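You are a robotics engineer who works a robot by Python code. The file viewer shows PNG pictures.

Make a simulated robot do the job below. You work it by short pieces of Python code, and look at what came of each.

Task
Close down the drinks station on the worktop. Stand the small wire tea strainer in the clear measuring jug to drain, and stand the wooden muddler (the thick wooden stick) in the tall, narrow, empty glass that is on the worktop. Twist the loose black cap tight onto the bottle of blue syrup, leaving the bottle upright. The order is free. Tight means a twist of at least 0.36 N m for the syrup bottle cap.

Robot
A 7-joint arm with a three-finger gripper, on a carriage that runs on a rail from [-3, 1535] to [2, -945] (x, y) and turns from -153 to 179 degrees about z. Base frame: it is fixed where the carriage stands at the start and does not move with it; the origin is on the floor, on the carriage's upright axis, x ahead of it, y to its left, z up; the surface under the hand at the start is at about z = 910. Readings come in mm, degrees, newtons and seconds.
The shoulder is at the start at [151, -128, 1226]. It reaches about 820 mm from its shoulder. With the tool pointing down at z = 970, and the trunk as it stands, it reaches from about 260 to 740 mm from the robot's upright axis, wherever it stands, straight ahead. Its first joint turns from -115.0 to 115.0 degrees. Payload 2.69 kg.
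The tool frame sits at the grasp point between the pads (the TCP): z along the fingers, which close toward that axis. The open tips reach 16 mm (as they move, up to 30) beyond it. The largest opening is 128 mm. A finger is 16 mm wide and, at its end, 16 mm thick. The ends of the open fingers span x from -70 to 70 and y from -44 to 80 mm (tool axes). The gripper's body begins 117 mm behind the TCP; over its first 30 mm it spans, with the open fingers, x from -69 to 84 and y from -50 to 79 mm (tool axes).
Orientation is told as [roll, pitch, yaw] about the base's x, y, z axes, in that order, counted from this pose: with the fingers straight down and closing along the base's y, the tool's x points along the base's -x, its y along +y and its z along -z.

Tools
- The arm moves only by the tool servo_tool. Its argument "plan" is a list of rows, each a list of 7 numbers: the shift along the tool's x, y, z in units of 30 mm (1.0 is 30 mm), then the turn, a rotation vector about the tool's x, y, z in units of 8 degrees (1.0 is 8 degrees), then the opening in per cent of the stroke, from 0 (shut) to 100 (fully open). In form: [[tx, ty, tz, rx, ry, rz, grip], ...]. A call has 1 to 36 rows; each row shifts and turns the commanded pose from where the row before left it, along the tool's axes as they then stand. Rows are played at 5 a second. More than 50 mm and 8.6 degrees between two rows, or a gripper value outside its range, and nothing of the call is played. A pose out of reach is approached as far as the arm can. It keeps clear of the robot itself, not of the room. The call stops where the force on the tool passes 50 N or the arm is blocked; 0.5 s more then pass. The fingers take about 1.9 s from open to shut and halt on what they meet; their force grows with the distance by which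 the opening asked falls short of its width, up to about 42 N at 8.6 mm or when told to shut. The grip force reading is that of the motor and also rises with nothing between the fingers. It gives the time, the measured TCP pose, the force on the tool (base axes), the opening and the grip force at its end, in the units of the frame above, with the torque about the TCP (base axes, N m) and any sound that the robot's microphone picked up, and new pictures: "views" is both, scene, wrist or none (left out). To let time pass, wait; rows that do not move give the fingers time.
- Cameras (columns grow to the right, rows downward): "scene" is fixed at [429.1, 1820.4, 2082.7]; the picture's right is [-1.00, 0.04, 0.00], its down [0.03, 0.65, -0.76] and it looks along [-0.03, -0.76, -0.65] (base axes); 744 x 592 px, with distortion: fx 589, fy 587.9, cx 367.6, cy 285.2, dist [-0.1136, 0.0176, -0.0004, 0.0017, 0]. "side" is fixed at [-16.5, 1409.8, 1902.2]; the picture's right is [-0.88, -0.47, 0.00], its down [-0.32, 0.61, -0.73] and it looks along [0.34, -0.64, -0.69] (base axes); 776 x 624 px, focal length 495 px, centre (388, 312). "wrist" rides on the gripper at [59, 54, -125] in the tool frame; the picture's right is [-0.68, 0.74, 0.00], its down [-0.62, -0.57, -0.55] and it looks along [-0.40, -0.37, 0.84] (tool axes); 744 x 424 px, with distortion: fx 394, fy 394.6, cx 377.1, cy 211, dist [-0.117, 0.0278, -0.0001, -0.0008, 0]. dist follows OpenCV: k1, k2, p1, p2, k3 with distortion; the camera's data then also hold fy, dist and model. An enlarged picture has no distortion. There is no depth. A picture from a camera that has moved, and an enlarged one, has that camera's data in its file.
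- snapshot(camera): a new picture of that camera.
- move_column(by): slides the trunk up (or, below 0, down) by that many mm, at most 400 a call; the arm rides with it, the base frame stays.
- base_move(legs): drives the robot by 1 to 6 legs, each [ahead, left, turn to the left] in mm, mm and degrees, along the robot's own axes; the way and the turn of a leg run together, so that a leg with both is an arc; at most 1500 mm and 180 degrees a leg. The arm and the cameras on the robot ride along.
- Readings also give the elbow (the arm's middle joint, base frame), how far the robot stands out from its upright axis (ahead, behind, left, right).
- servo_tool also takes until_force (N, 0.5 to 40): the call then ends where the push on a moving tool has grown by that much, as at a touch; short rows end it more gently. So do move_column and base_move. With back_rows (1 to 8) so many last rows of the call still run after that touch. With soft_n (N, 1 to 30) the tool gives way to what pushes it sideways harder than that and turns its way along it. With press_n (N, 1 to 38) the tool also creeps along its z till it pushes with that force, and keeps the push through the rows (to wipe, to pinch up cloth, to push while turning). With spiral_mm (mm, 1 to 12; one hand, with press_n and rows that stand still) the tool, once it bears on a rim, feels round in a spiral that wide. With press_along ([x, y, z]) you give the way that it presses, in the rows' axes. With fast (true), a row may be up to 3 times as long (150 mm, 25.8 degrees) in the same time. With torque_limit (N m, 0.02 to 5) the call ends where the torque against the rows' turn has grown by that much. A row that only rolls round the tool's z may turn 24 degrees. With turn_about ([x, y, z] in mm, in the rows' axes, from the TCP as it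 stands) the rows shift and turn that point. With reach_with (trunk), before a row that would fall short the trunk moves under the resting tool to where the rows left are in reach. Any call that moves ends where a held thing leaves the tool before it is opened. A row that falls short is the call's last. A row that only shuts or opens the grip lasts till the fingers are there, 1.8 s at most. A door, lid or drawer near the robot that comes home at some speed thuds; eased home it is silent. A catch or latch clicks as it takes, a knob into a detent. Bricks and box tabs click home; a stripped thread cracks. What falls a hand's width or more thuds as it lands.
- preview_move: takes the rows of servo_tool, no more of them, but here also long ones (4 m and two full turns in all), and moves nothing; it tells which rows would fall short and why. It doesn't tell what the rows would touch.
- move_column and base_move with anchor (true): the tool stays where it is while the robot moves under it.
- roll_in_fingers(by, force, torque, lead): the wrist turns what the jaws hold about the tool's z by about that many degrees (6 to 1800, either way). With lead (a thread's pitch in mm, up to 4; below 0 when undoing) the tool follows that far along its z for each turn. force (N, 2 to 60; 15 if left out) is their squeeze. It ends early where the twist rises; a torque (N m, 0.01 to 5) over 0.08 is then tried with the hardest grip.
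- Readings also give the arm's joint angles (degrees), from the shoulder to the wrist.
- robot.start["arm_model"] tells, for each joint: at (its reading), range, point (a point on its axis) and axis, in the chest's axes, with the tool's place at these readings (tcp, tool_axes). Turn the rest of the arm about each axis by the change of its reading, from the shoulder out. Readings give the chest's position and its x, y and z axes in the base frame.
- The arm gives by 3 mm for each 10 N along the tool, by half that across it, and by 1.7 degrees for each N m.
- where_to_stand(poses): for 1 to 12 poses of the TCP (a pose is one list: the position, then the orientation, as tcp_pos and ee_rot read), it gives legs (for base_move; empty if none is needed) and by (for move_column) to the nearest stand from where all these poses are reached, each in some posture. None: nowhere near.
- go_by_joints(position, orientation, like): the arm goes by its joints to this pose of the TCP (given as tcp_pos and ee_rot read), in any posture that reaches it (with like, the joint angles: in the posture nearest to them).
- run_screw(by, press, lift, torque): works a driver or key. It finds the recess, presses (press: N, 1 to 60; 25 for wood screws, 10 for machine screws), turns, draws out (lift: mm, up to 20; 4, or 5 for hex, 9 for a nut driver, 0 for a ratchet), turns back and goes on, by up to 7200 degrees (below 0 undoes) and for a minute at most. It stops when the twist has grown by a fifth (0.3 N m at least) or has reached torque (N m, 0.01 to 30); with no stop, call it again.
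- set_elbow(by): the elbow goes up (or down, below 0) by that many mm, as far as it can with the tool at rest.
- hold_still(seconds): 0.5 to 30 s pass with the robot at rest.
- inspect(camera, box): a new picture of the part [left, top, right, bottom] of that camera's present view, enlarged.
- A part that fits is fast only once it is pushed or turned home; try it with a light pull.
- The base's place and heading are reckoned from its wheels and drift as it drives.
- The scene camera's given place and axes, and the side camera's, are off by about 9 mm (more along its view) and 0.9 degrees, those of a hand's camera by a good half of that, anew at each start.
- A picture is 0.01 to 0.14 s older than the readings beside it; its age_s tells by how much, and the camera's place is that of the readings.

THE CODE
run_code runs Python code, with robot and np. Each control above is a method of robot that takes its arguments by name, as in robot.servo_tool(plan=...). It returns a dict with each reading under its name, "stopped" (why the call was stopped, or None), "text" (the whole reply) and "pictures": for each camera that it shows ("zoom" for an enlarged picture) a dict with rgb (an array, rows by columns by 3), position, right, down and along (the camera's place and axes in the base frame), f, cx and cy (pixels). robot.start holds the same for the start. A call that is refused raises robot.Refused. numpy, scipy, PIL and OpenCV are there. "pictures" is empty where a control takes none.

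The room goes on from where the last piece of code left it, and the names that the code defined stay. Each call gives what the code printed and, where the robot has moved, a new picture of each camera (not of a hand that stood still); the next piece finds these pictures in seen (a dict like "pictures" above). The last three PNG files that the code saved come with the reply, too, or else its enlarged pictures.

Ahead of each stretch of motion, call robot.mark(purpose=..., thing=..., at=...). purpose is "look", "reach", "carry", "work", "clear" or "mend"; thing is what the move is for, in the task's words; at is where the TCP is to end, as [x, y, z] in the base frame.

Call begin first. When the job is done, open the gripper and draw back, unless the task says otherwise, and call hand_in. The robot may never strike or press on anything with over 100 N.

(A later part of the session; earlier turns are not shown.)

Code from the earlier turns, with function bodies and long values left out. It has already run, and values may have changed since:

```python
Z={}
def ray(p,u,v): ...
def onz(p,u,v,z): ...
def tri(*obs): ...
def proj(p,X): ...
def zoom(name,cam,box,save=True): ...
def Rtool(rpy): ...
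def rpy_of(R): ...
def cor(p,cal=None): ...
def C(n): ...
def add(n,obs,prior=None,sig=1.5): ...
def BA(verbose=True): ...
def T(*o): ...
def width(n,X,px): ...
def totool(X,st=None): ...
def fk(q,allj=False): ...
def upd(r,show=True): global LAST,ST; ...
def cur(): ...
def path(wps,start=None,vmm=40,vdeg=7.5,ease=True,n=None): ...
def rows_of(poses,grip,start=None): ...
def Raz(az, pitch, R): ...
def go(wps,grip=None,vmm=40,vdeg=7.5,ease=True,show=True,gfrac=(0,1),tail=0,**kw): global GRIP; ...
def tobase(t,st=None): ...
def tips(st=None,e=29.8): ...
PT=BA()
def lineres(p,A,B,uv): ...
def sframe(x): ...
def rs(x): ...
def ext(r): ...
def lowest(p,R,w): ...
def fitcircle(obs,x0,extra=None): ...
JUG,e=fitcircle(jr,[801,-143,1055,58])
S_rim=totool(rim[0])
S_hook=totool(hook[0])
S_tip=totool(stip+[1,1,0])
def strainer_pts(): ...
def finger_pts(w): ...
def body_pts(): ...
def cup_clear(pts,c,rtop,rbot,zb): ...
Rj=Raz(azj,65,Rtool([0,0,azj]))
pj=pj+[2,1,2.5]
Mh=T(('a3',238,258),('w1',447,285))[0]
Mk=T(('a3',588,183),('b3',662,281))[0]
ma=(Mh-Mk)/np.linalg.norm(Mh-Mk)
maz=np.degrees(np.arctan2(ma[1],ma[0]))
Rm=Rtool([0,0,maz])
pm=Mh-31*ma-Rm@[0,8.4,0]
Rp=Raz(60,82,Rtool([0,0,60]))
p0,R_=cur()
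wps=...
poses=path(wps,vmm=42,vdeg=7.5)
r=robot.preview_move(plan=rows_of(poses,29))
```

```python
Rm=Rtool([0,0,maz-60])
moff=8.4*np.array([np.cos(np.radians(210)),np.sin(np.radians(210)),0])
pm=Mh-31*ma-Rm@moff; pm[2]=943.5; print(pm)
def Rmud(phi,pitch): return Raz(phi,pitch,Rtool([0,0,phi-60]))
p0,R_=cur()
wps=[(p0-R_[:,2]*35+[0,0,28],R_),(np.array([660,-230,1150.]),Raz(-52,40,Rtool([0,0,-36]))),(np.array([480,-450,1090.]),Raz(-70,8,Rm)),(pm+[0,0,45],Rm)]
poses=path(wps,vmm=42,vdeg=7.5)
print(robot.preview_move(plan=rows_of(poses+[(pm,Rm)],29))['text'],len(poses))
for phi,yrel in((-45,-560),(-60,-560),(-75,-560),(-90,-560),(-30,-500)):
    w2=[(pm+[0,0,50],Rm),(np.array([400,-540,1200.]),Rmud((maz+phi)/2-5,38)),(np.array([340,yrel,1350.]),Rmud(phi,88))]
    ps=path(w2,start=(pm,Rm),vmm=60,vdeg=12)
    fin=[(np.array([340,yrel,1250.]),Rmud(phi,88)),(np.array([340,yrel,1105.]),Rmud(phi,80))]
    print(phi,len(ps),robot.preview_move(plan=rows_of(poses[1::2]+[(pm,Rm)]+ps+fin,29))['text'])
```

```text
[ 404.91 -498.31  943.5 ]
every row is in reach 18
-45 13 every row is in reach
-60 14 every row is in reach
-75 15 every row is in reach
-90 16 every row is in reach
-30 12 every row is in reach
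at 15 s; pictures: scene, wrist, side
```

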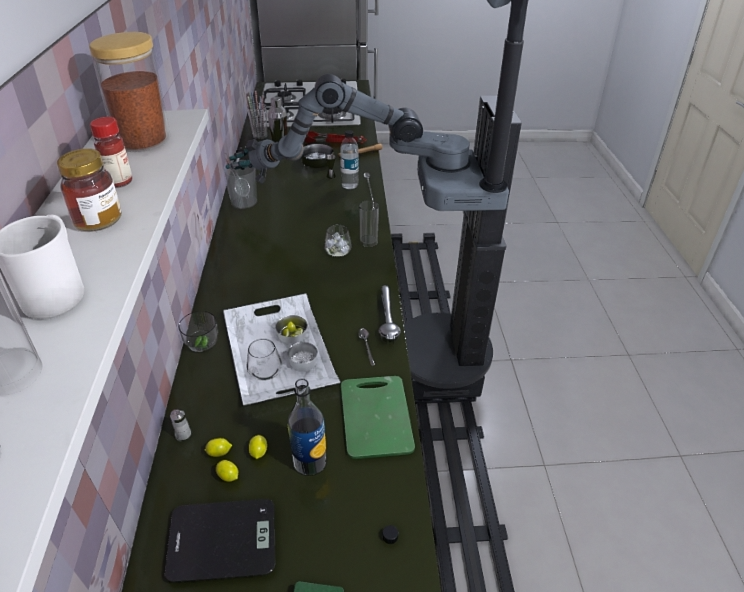

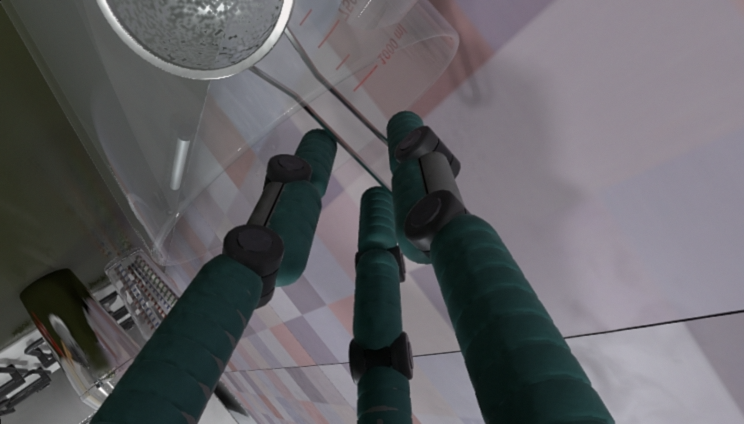

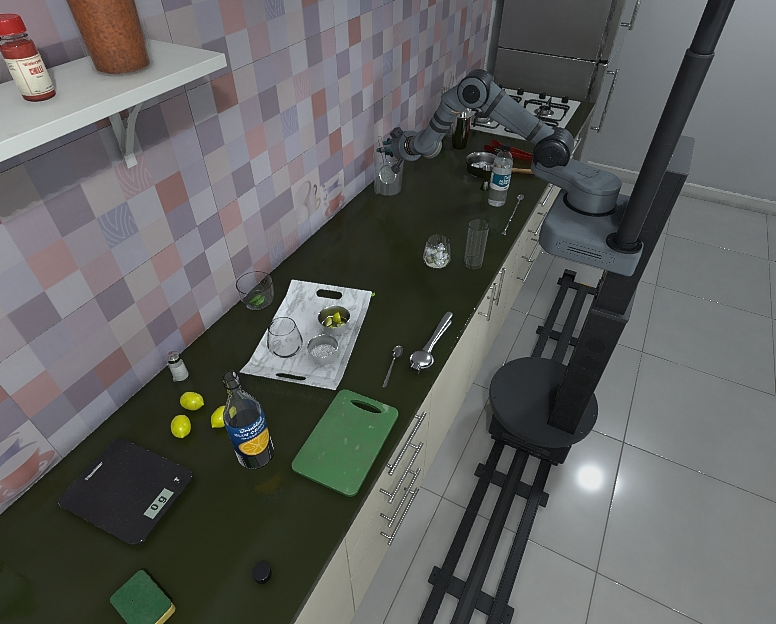

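```python
OBS={'soda':(395,-249,34,1142),'shaker':(700,-630,45,1131),'jigger':(470,-335,22,997),'bowl':(531,-458,73,961),'glass':(340,145,32,1059),'tumbler':(447,196,45,997),'jug':(801,-144,65,1057),'syrup':(521,1022,41,1184)}
def clear_all(poses,w,extra=None,skip=()):
    pts=[finger_pts(w),body_pts(),np.array([[60*np.cos(a),60*np.sin(a),z] for a in np.radians(np.arange(0,360,20)) for z in(-220,-260,-300,-330)])]
    if extra is not None: pts.append(extra)
    pts=np.vstack(pts);out={}
    for k,(x,y,r,zt) in OBS.items():
        if k in skip: continue
        m=1e9
        for p,R in poses:
            q=pts@R.T+p;m=min(m,np.hypot(np.maximum(np.hypot(q[:,0]-x,q[:,1]-y)-r,0),np.maximum(q[:,2]-zt,0)).min())
        out[k]=round(m)
    return out
print(clear_all(poses,64))
pb=p0-R_[:,2]*70+[0,0,40]
robot.mark(purpose='clear',thing='small wire tea strainer',at=[float(x) for x in pb.round()])
ps=[(p0,R_)]*2+path([(pb,R_)],vmm=32)
upd(robot.servo_tool(plan=rows_of(ps,29)));GRIP=29
zoom('a17','scene',[200,140,290,212]);zoom('b17','side',[350,130,440,202]);
```

```text
{'soda': 76, 'shaker': 185, 'jigger': 81, 'bowl': 15, 'glass': 226, 'tumbler': 228, 'jug': 0, 'syrup': 920}
t: 16.7
tcp_pos: [761.6, -123.1, 1142.2]
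ee_rot: [-0.1, -64.9, -30.0]
ft_force: [0.4, -0.1, 1.3]
ft_torque: [-0.04, 0.0, 0.0]
gripper_width: 37.3
grasp_force: 0.0
joint angles: [17.5, -26.3, 37.1, 116.5, -142.1, 53.8, 142.9]
elbow: [409.7, -18.8, 1453.8]
joints allow a turn about the tool's z of: [30.0, -320.0]
trunk travel left (down, up): [-863.0, 127.0]
robot x, y, heading: [-3.1, -0.6, 0.0]
stands out: [805.0, 219.0, 1745.0, 1156.0]
chest position: [-0.1, 0.4, 1247.2]
chest axes: [[1.0, 0.0, 0.0001], [0.0, 1.0, -0.0001], [-0.0001, 0.0001, 1.0]]
at 17 s; pictures: scene, wrist, side, a17.png, b17.png
```

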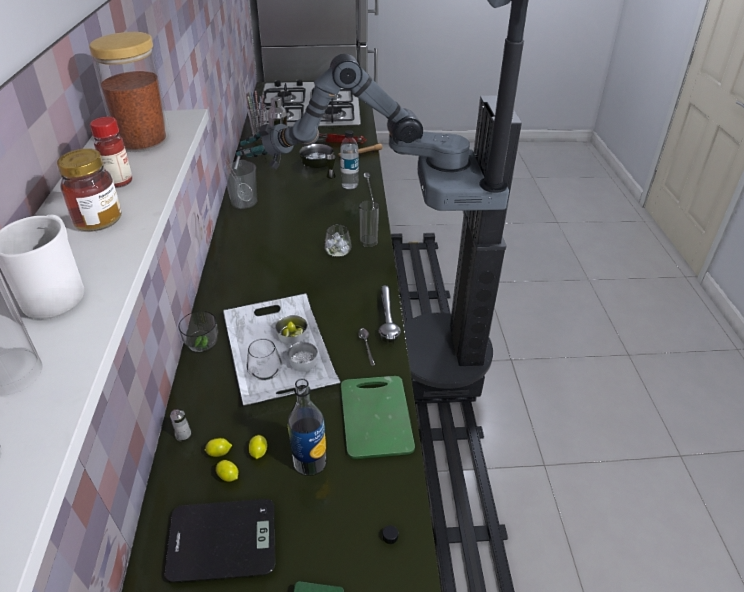

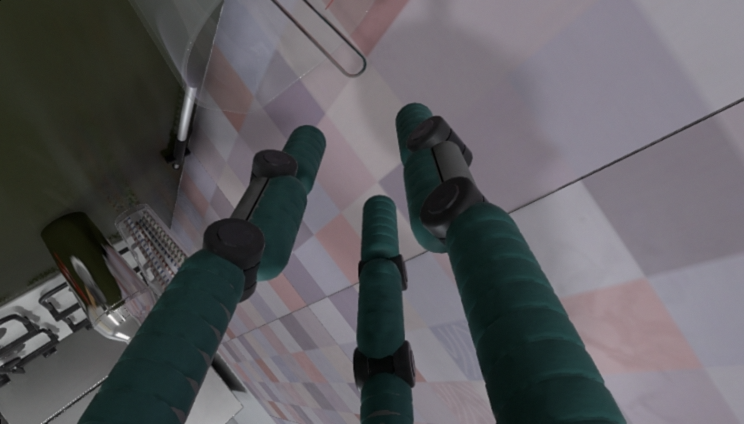

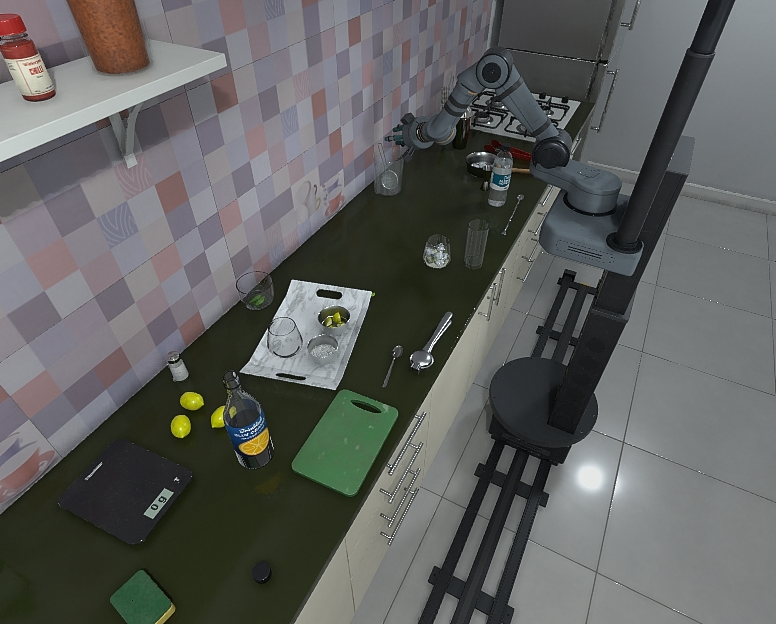

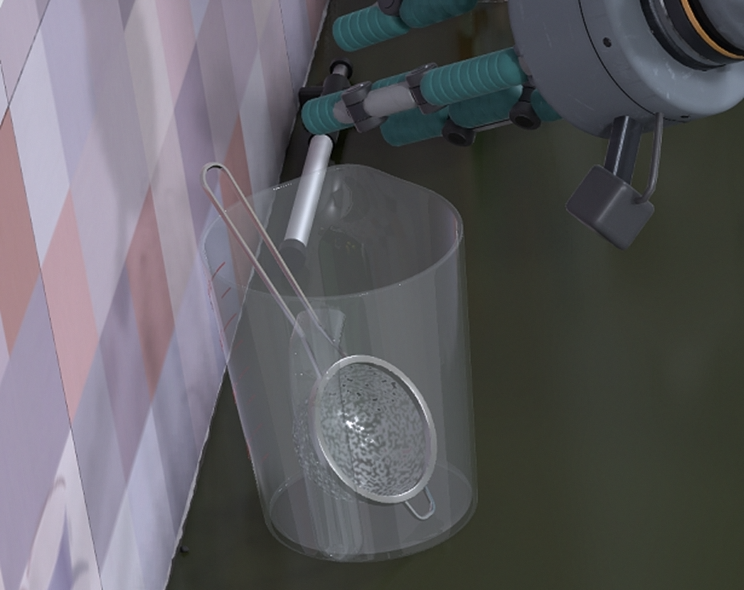

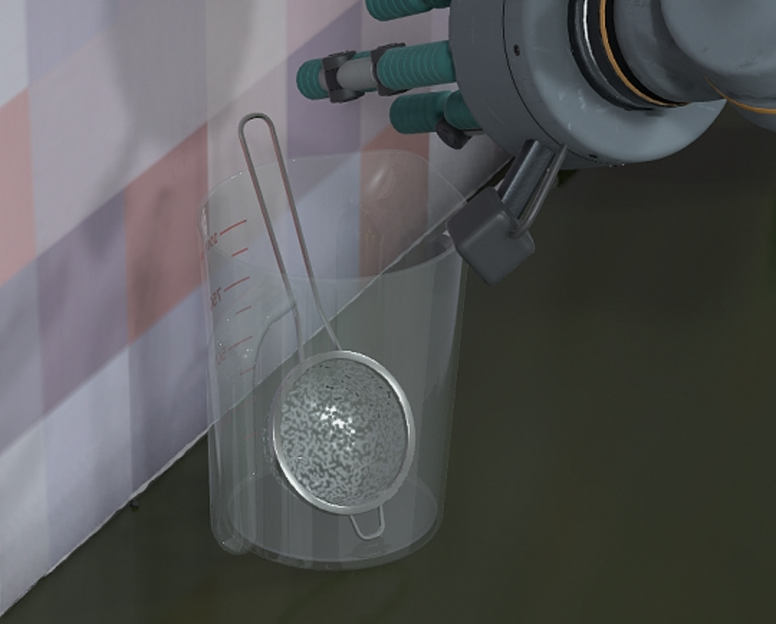

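```python
h=T(('a17',427,518),('b17',372,538))[0];t=T(('a17',211,164),('b17',254,114))[0];print(h,t,np.degrees(np.arccos((t-h)[2]/np.linalg.norm(t-h))))
wps=[(np.array([645,-245,1165.]),Raz(-52,38,Rtool([0,0,-36]))),(np.array([455,-465,1085.]),Raz(-70,6,Rm)),(pm+[0,0,50],Rm)]
poses=path(wps,vmm=42,vdeg=7.5)
print(clear_all(poses,60))
r=robot.preview_move(plan=rows_of(poses+[(pm,Rm)],29));print(r['text'])
if r['text']=='every row is in reach':
    robot.mark(purpose='reach',thing='wooden muddler',at=[float(x) for x in pm.round()])
    go(wps,grip=50,gfrac=(.25,.7),vmm=42)
    zoom('w9','wrist',[0,0,744,424]);zoom('a18','scene',[305,110,395,182]);zoom('b18','side',[475,125,565,197]);
```

```text
[ 775.  -131.9  912.9] [ 858.8 -177.8 1076.3] 30.316689098502533
{'soda': 78, 'shaker': 194, 'jigger': 89, 'bowl': 20, 'glass': 234, 'tumbler': 256, 'jug': 36, 'syrup': 911}
every row is in reach
t: 20.5
tcp_pos: [404.7, -498.4, 994.6]
ee_rot: [0.0, -0.1, -36.8]
ft_force: [0.7, 1.3, -0.8]
ft_torque: [0.02, 0.02, 0.02]
gripper_width: 64.2
grasp_force: 0.0
joint angles: [55.1, 0.3, 51.8, 78.1, -15.6, 58.5, -34.3]
elbow: [288.3, -334.0, 1397.4]
joints allow a turn about the tool's z of: [220.0, -140.0]
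trunk travel left (down, up): [-863.0, 127.0]
robot x, y, heading: [-3.1, -0.6, 0.0]
stands out: [477.0, 218.0, 1745.0, 1156.0]
chest position: [0.1, 0.2, 1247.2]
chest axes: [[1.0, 0.0, 0.0], [0.0, 1.0, 0.0001], [0.0, -0.0001, 1.0]]
rows 17 err [-0.21 -0.09  1.1 ] [-0.06 -0.08 -0.21]
at 20 s; pictures: scene, wrist, side, w9.png, a18.png, b18.png
```

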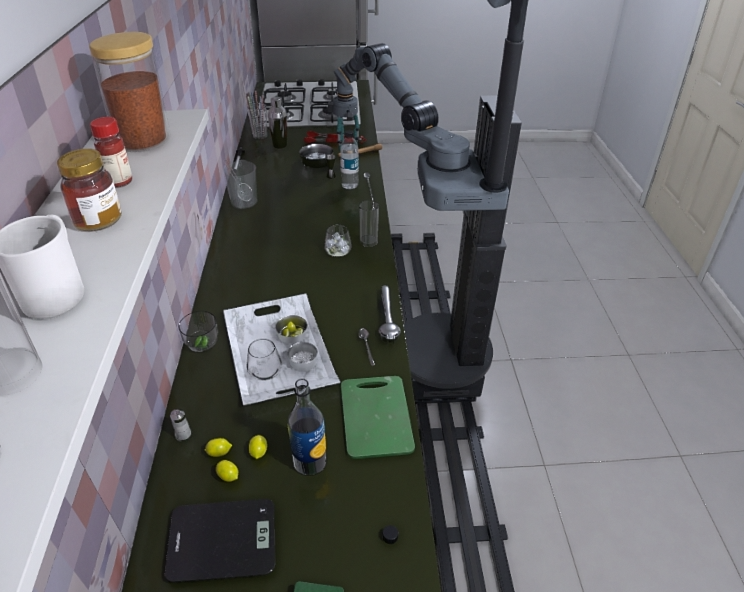

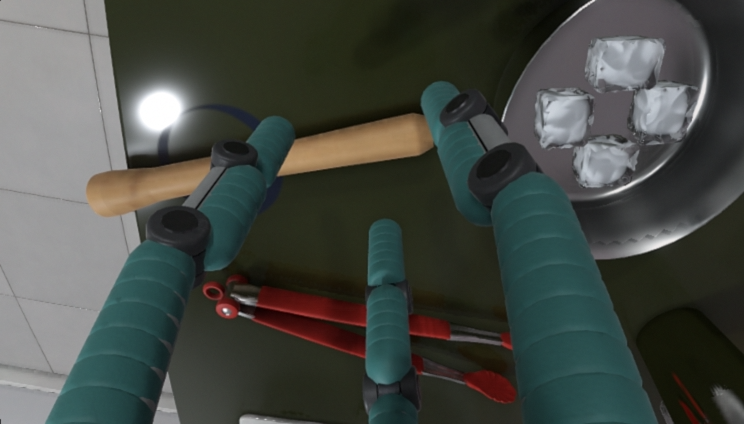

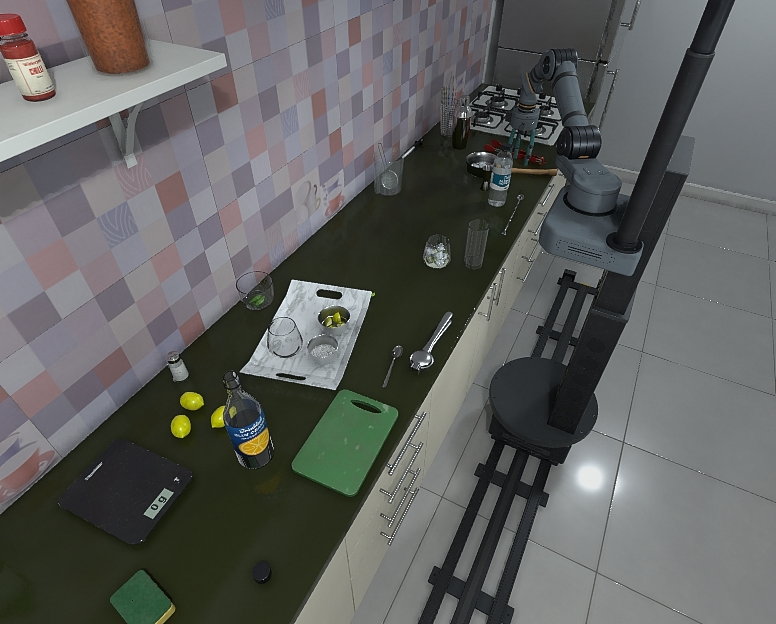

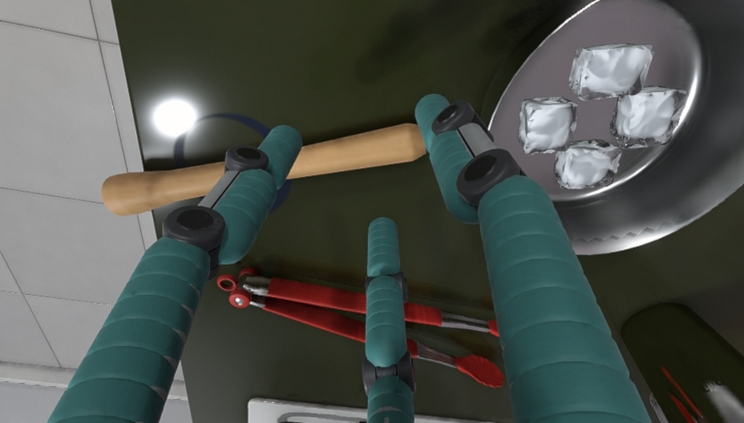

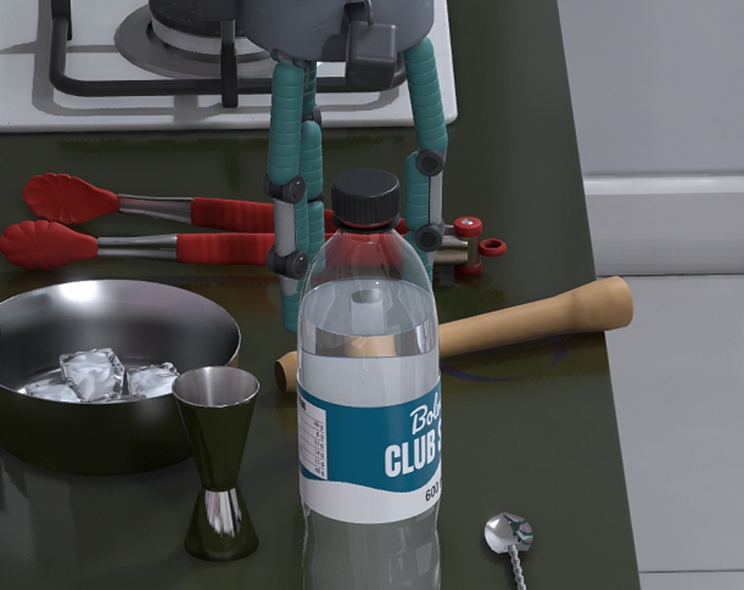

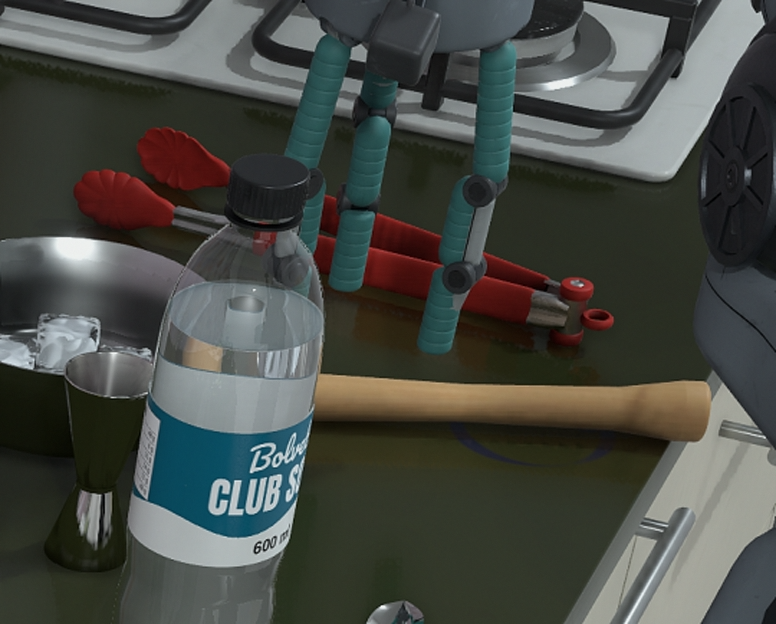

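```python
for u,v in [(428,141),(413,142.5),(360,151),(305,160),(200,180.5),(160,187),(112,195)]:
    X=onz(C('w9'),u,v,922.3); print(X,((X-Mh)@ma).round(1),((X-Mh)@[-ma[1],ma[0],0]).round(1))
print('dia',width('w9',Mh-8*ma,38.5),width('w9',Mh-40*ma,35))
print('pivot',T(('a3',428,102),('b3',535,154),('w1',135,331),('w9',238,300)),PT['pivot'])
print('bowl rim',onz(C('w9'),488,130,961),onz(C('w9'),510,80,961),onz(C('w9'),600,253,961))
print('fingers',[proj(C(n),tips()).round() for n in('a18','b18','w9')], tips())
for n in ('a18','b18'): print(proj(C(n),[Mh,Mk]))
```

```text
[ 440.92 -496.41  922.3 ] 2.8 -4.2
[ 432.29 -499.09  922.3 ] -6.2 -3.2
[ 401.77 -510.76  922.3 ] -38.8 -1.8
[ 369.16 -523.35  922.3 ] -73.8 -0.4
[ 303.78 -551.04  922.3 ] -144.8 0.2
[ 277.71 -561.1   922.3 ] -172.7 1.3
[ 245.58 -573.66  922.3 ] -207.2 2.5
dia 23.104278718973212 21.39424351147326
pivot (array([ 331.1, -642.8,  938.1]), [0.2, 0.3, 0.5, 0.4]) [ 331.34 -643.74  937.61]
bowl rim [ 458.21 -470.77  961.  ] [ 459.21 -447.18  961.  ] [ 552.72 -530.77  961.  ]
fingers [array([[296., 324.],
       [416., 298.],
       [310., 265.]]), array([[283., 337.],
       [433., 343.],
       [344., 281.]]), array([[432., 112.],
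       [286., 142.],
       [383., 229.]])] [array([ 428.76, -466.32,  964.8 ]), array([ 364.92, -493.68,  964.74]), array([ 420.54, -535.29,  964.86])]
[[282.71 373.78]
 [623.99 300.27]]
[[269.61 392.44]
 [704.9  410.88]]
at 20 s; pictures: none, as the robot has not moved
```

```python
maz=22.0; ma=np.array([np.cos(np.radians(maz)),np.sin(np.radians(maz)),0]); Rm=Rtool([0,0,maz-60])
Gm=np.array([409.3,-507.3,922.3]); pm=Gm-Rm@moff; pm[2]=944.0
print(pm)
poses=path([(pm,Rm)],vmm=20); n=len(poses)
g=[44]*n+[34,24,16,16]
upd(robot.servo_tool(plan=rows_of(poses+[poses[-1]]*4,g)));GRIP=16
zoom('w10','wrist',[0,0,744,424]);
```

```text
[ 406.15 -499.51  944.  ]
t: 23.5
tcp_pos: [406.4, -500.6, 943.6]
ee_rot: [0.1, -0.1, -37.9]
ft_force: [0.2, -0.2, -0.1]
mean force: [0.04, 0.07, -0.15]
ft_torque: [0.03, -0.02, -0.02]
gripper_width: 31.4
grasp_force: 37.7
joint angles: [54.5, 1.1, 58.6, 77.2, -13.5, 51.6, -31.3]
elbow: [301.0, -345.6, 1363.2]
joints allow a turn about the tool's z of: [220.0, -140.0]
trunk travel left (down, up): [-863.0, 127.0]
robot x, y, heading: [-3.1, -0.6, 0.0]
stands out: [479.0, 219.0, 1745.0, 1156.0]
chest position: [0.1, 0.3, 1247.2]
chest axes: [[1.0, 0.0, 0.0], [0.0, 1.0, 0.0], [0.0, 0.0, 1.0]]
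at 24 s; pictures: scene, wrist, side, w10.png
```

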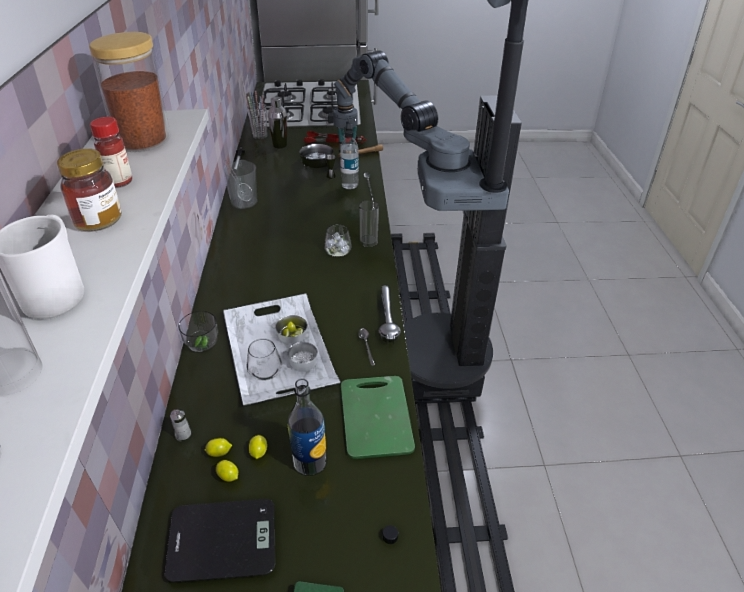

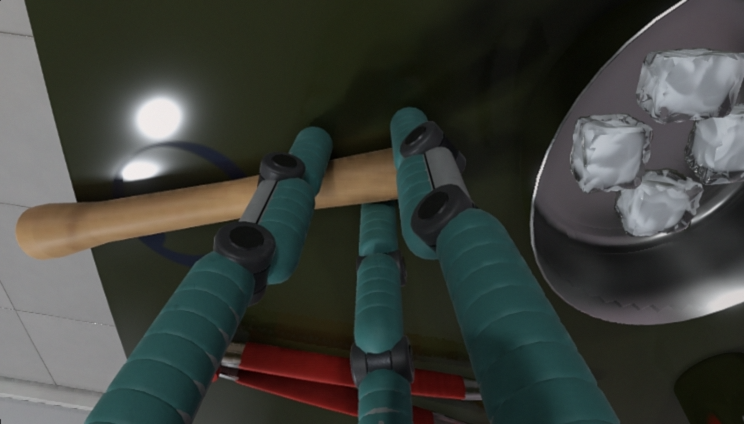

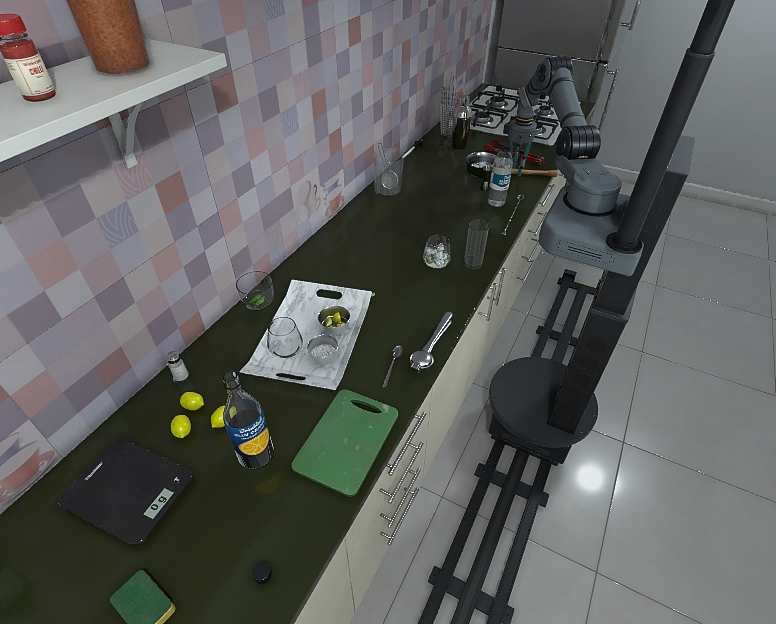

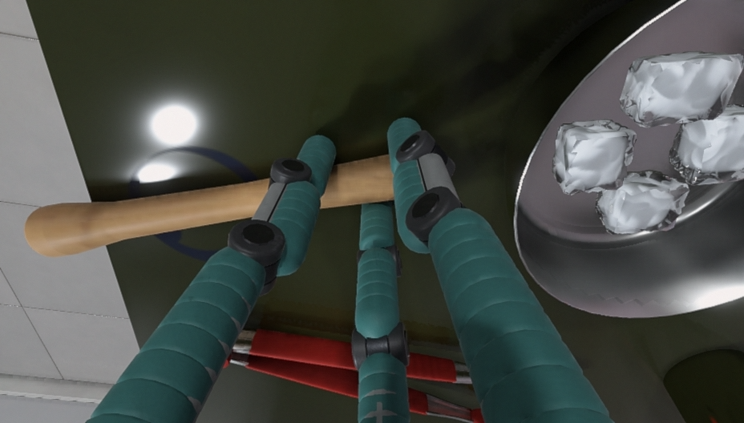

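```python
for u,v,z in [(385,178,922),(345,184,922),(250,199,923),(180,209,923),(110,221,924),(38,230,924)]:
    X=onz(C('w10'),u,v,z); print(X,totool(X))
hd=np.array([.5,-.866,0]);Gt=np.array([-5.1,-2.95,21.5])
def mud_pts(Gt,hd,L=178):
    a=np.cross(hd,[0,0,1.]);a/=np.linalg.norm(a);b=np.cross(hd,a)
    return np.array([Gt+hd*t+(14.2 if t>L-35 else 11.3)*(a*np.cos(x)+b*np.sin(x)) for t in np.linspace(L-209,L,43) for x in np.radians(np.arange(0,360,20))])
GL=PT['glasstop'];print(GL)
BY=780.
p0,R_=cur()
phi=-45
Rup=Rmud(phi,90); pup=np.array([GL[0],GL[1]-BY,1350.])-Rup@Gt
wps=[(p0+[-2,-3,55],Raz(maz,3,Rm)),(np.array([385,-560,1180.]),Rmud((maz+phi)/2-3,42)),(pup,Rup)]
poses=path(wps,vmm=38,vdeg=7.5)
print(len(poses),clear_all(poses,32,mud_pts(Gt,hd)))
print([(mud_pts(Gt,hd)@R.T+p)[:,2].min().round() for p,R in poses])
print(robot.preview_move(plan=rows_of(poses+[(pup-[0,0,100],Rup),(pup-[0,0,245],Rmud(phi,82))],16))['text'])
print(clear_all([(pup+[0,y,0],Rup) for y in np.arange(0,BY,20)],32,mud_pts(Gt,hd)))
```

```text
[ 414.74 -500.18  922.  ] [-6.28  5.42 21.62]
[ 396.12 -506.87  922.  ] [  4.29 -11.3   21.57]
[ 350.52 -523.16  923.  ] [ 30.28 -52.16  20.46]
[ 315.31 -535.53  923.  ] [ 50.46 -83.55  20.37]
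[ 279.21 -548.87  924.  ] [  70.74 -116.25   19.27]
[ 240.45 -561.71  924.  ] [  93.44 -150.2    19.17]
[ 340.11  145.33 1058.51]
19 {'soda': 105, 'shaker': 222, 'jigger': 103, 'bowl': 23, 'glass': 503, 'tumbler': 547, 'jug': 402, 'syrup': 1375}
[np.float64(919.0), np.float64(939.0), np.float64(967.0), np.float64(987.0), np.float64(997.0), np.float64(1004.0), np.float64(1010.0), np.float64(1015.0), np.float64(1022.0), np.float64(1032.0), np.float64(1046.0), np.float64(1061.0), np.float64(1077.0), np.float64(1094.0), np.float64(1111.0), np.float64(1130.0), np.float64(1150.0), np.float64(1165.0), np.float64(1172.0)]
every row is in reach
{'soda': 31, 'shaker': 304, 'jigger': 199, 'bowl': 235, 'glass': 113, 'tumbler': 188, 'jug': 399, 'syrup': 691}
at 24 s; pictures: scene, wrist, side
```

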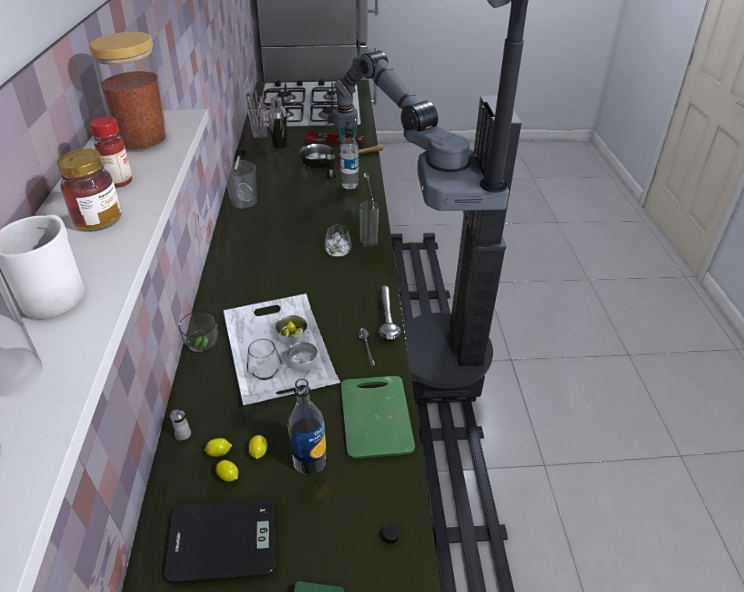

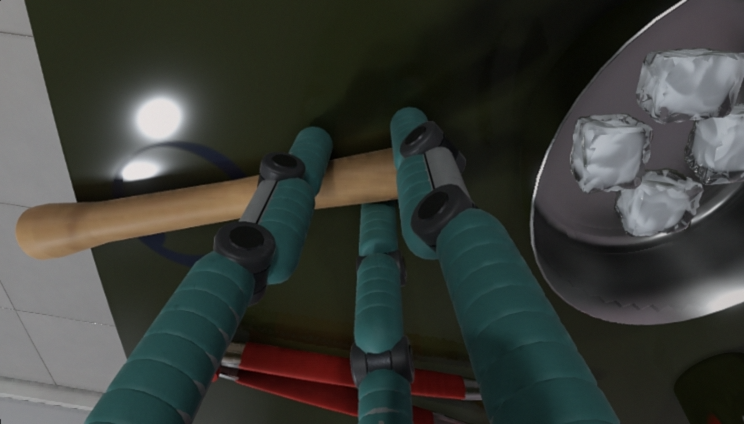

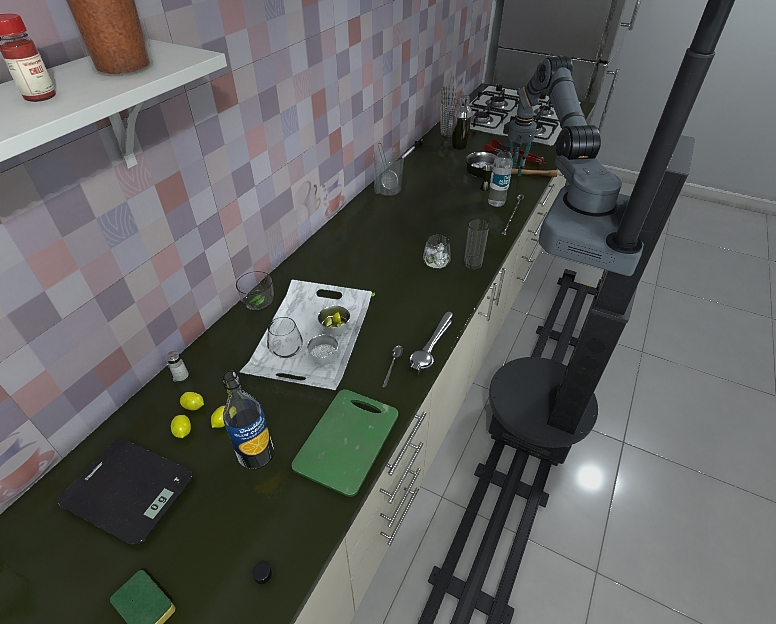

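```python
robot.mark(purpose='carry',thing='wooden muddler',at=[333.,158.,1108.])
go(wps,vmm=38,vdeg=7.5)
zoom('w11','wrist',[0,0,744,424]);zoom('a19','scene',[320,20,440,116]);zoom('b19','side',[490,20,610,116]);
```

```text
t: 27.9
tcp_pos: [329.3, -613.2, 1350.5]
ee_rot: [90.2, -30.1, -135.0]
ft_force: [-0.1, 0.3, -0.7]
ft_torque: [0.0, 0.0, -0.03]
gripper_width: 31.4
grasp_force: 37.4
joint angles: [62.8, 27.2, 14.9, 128.1, 107.1, 76.6, -113.6]
elbow: [132.4, -246.4, 1515.2]
joints allow a turn about the tool's z of: [290.0, -60.0]
trunk travel left (down, up): [-863.0, 127.0]
robot x, y, heading: [-3.1, -0.6, 0.0]
stands out: [367.0, 219.0, 1745.0, 1156.0]
chest position: [0.1, 0.3, 1246.7]
chest axes: [[1.0, 0.0, 0.0], [0.0, 1.0, 0.0], [0.0, 0.0, 1.0]]
rows 19 err [0.23 2.1  0.5 ] [-0.19 -0.05  0.1 ]
at 28 s; pictures: scene, wrist, side, w11.png, a19.png, b19.png
```

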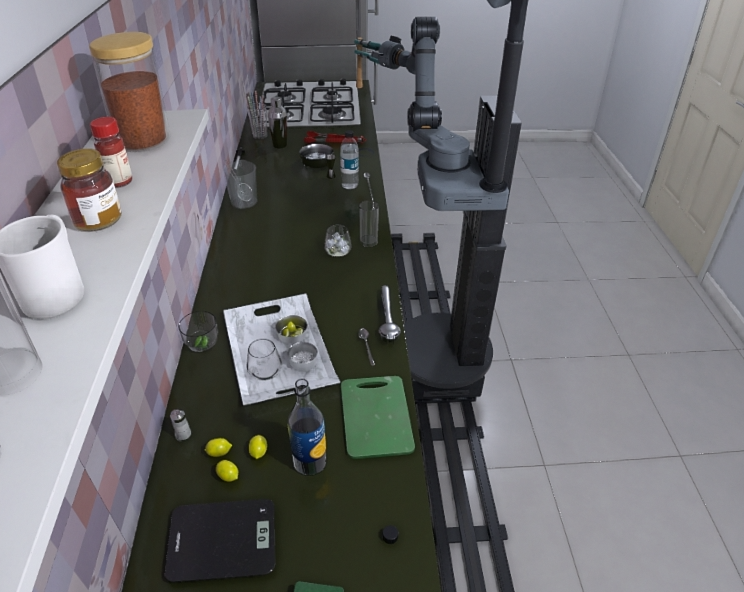

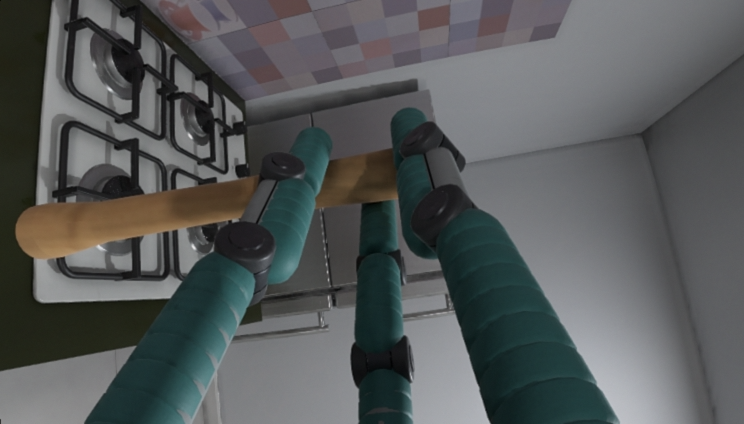

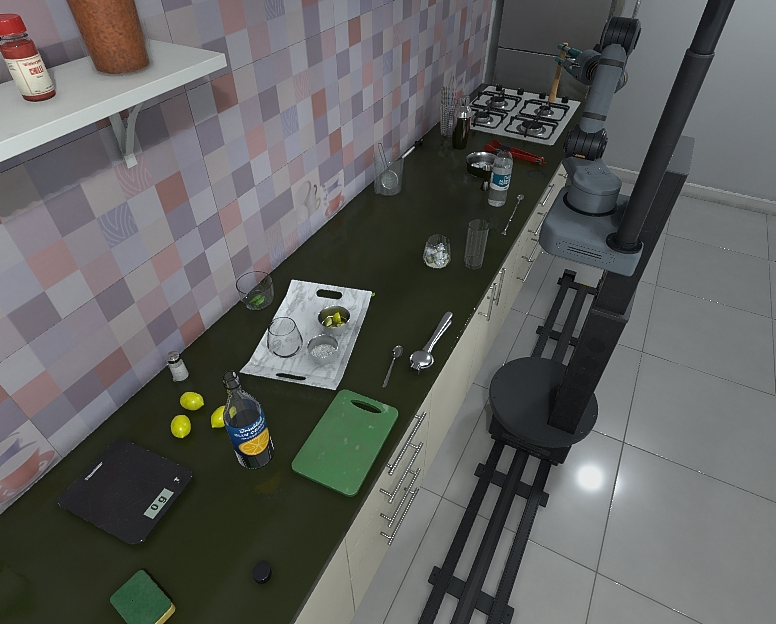

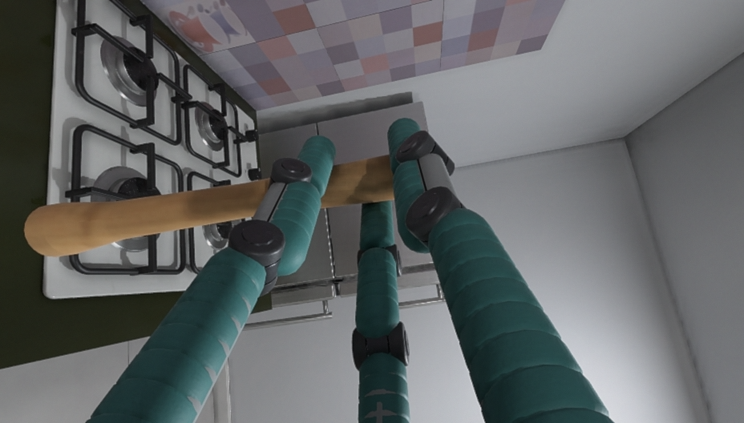

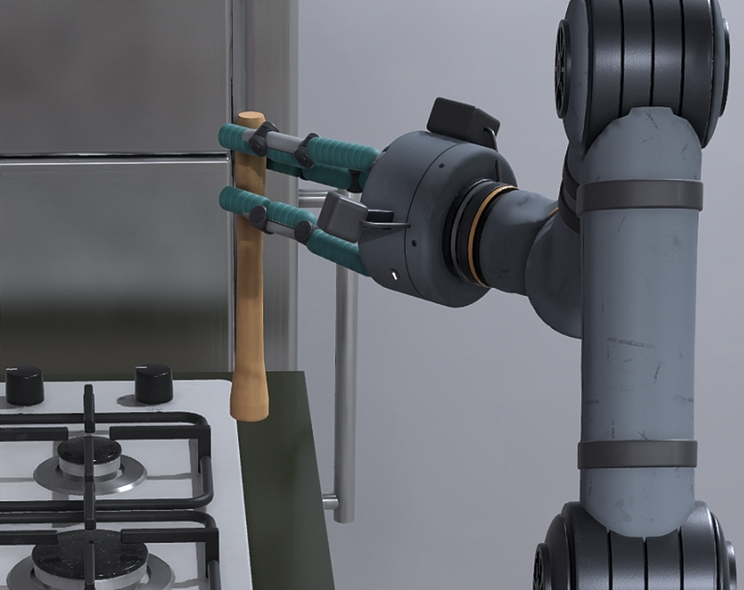

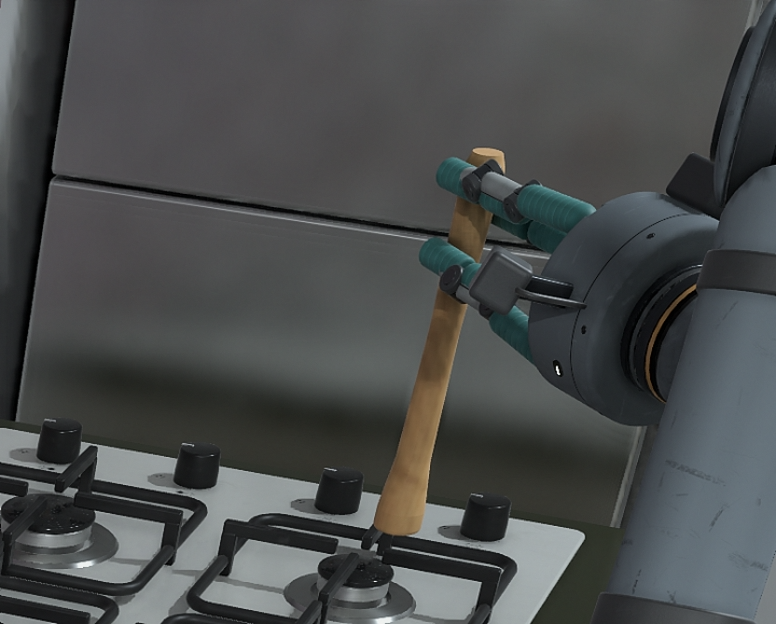

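```python
mt=T(('a19',251,115),('b19',488,152));mb=T(('a19',249,415),('b19',397,527),('w11',44,229));print(mt,mb,totool(mt[0]),totool(mb[0]))
upd(robot.base_move(legs=[[0,780,0]]))
zoom('w12','wrist',[0,0,744,424]);zoom('a20','scene',[290,115,470,259]);zoom('b20','side',[410,110,610,271]);
```

```text
(array([ 339.4, -634.2, 1378.8]), [0.1, 0.1]) (array([ 343.4, -626.7, 1175.7]), [1.3, 1.7, 3.0]) [-20.86  20.54  22.06] [  88.03 -151.08   18.99]
t: 32.5
tcp_pos: [327.2, 181.1, 1349.7]
ee_rot: [90.1, -30.2, -135.2]
ft_force: [-0.9, -0.2, -0.6]
ft_torque: [0.0, -0.02, 0.04]
gripper_width: 31.4
grasp_force: 37.1
joint angles: [62.8, 27.2, 14.9, 128.2, 107.1, 76.6, -113.6]
elbow: [131.7, 544.9, 1513.5]
trunk travel left (down, up): [-863.0, 127.0]
robot x, y, heading: [1.8, 795.7, 0.0]
stands out: [367.0, 218.0, 950.0, 1951.0]
chest position: [-0.9, 795.9, 1246.1]
chest axes: [[1.0, -0.0031, 0.0], [0.0031, 1.0, -0.0004], [0.0, 0.0004, 1.0]]
at 32 s; pictures: scene, wrist, side, w12.png, a20.png, b20.png
```

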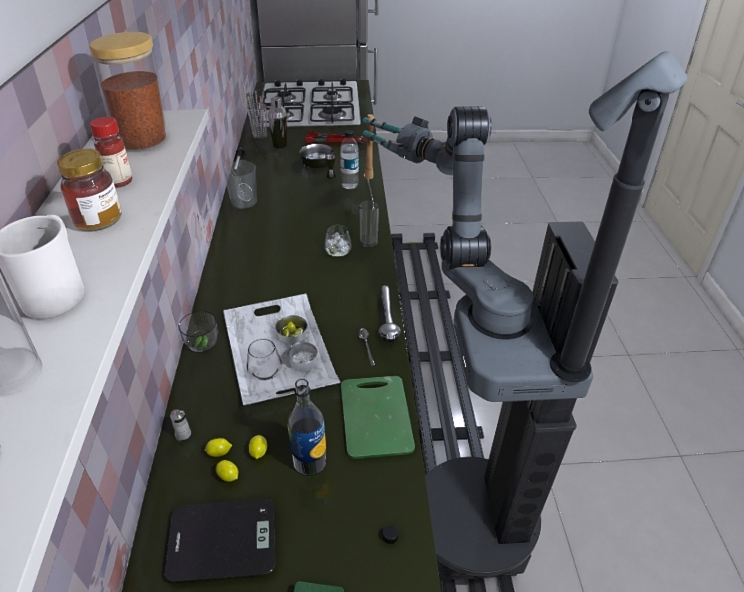

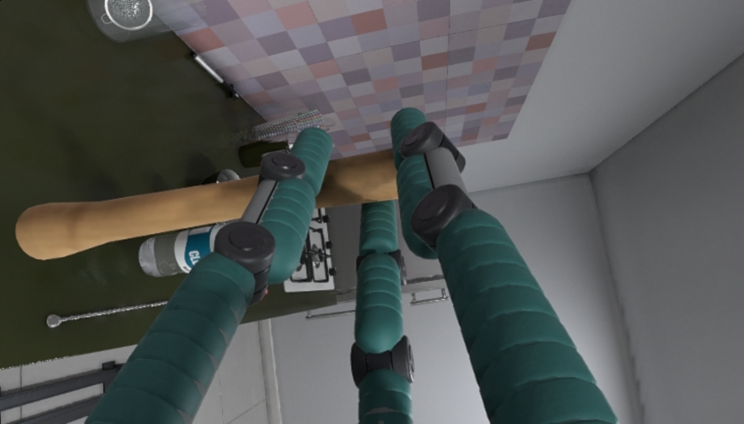

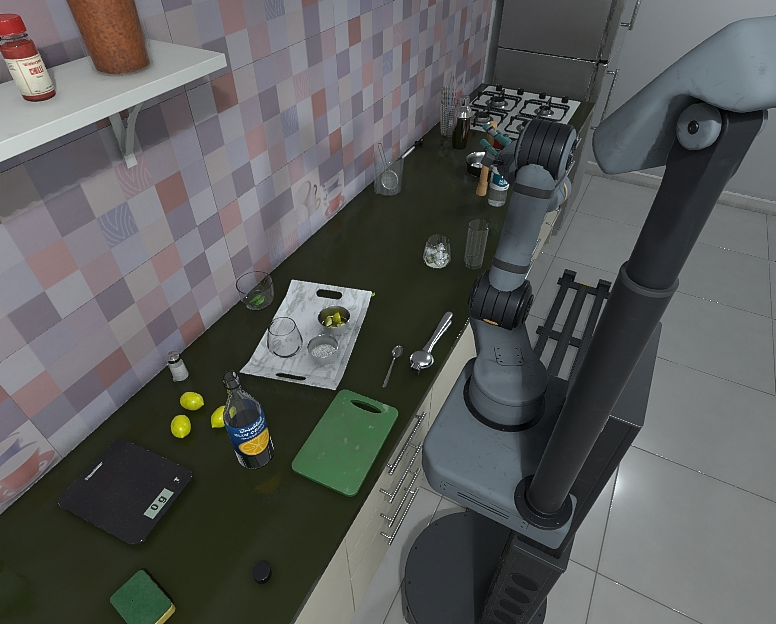

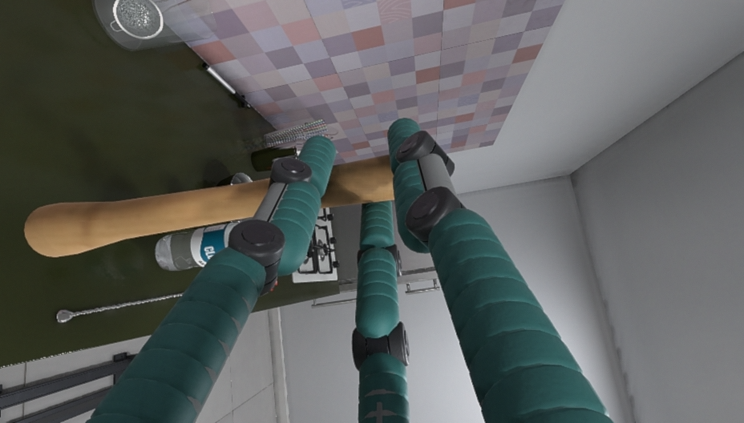

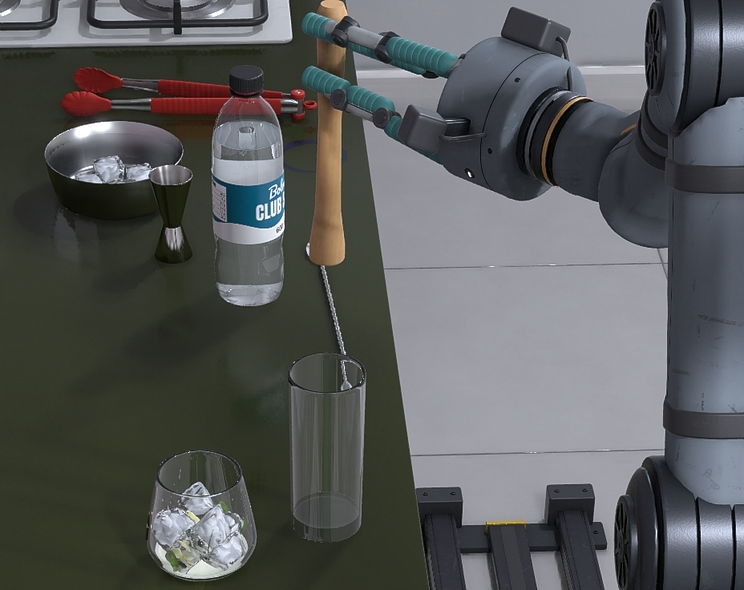

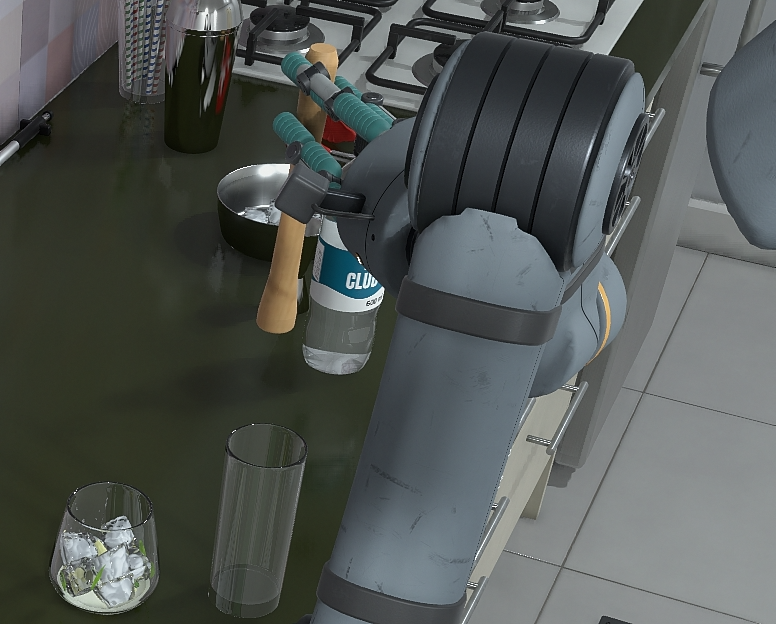

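```python
zoom('a21','scene',[305,108,445,220]);zoom('b21','side',[410,115,570,244]);
M_top=totool(mt[0],Z['a19']['state']);M_bot=totool(T(('a19',249,415),('b19',397,527))[0],Z['a19']['state']);print(M_top,M_bot)
for n in('a21','b21'): print(proj(C(n),[tobase(M_top),tobase(M_bot),GL]).round(1))
```

```text
[-20.86  20.54  22.06] [  86.47 -153.61   19.76]
[[349.4  44. ]
 [343.9 369.3]
 [340.5 514.6]]
[[405.2  39.3]
 [347.3 383.9]
 [333.2 532.1]]
at 32 s; pictures: a21.png, b21.png
```

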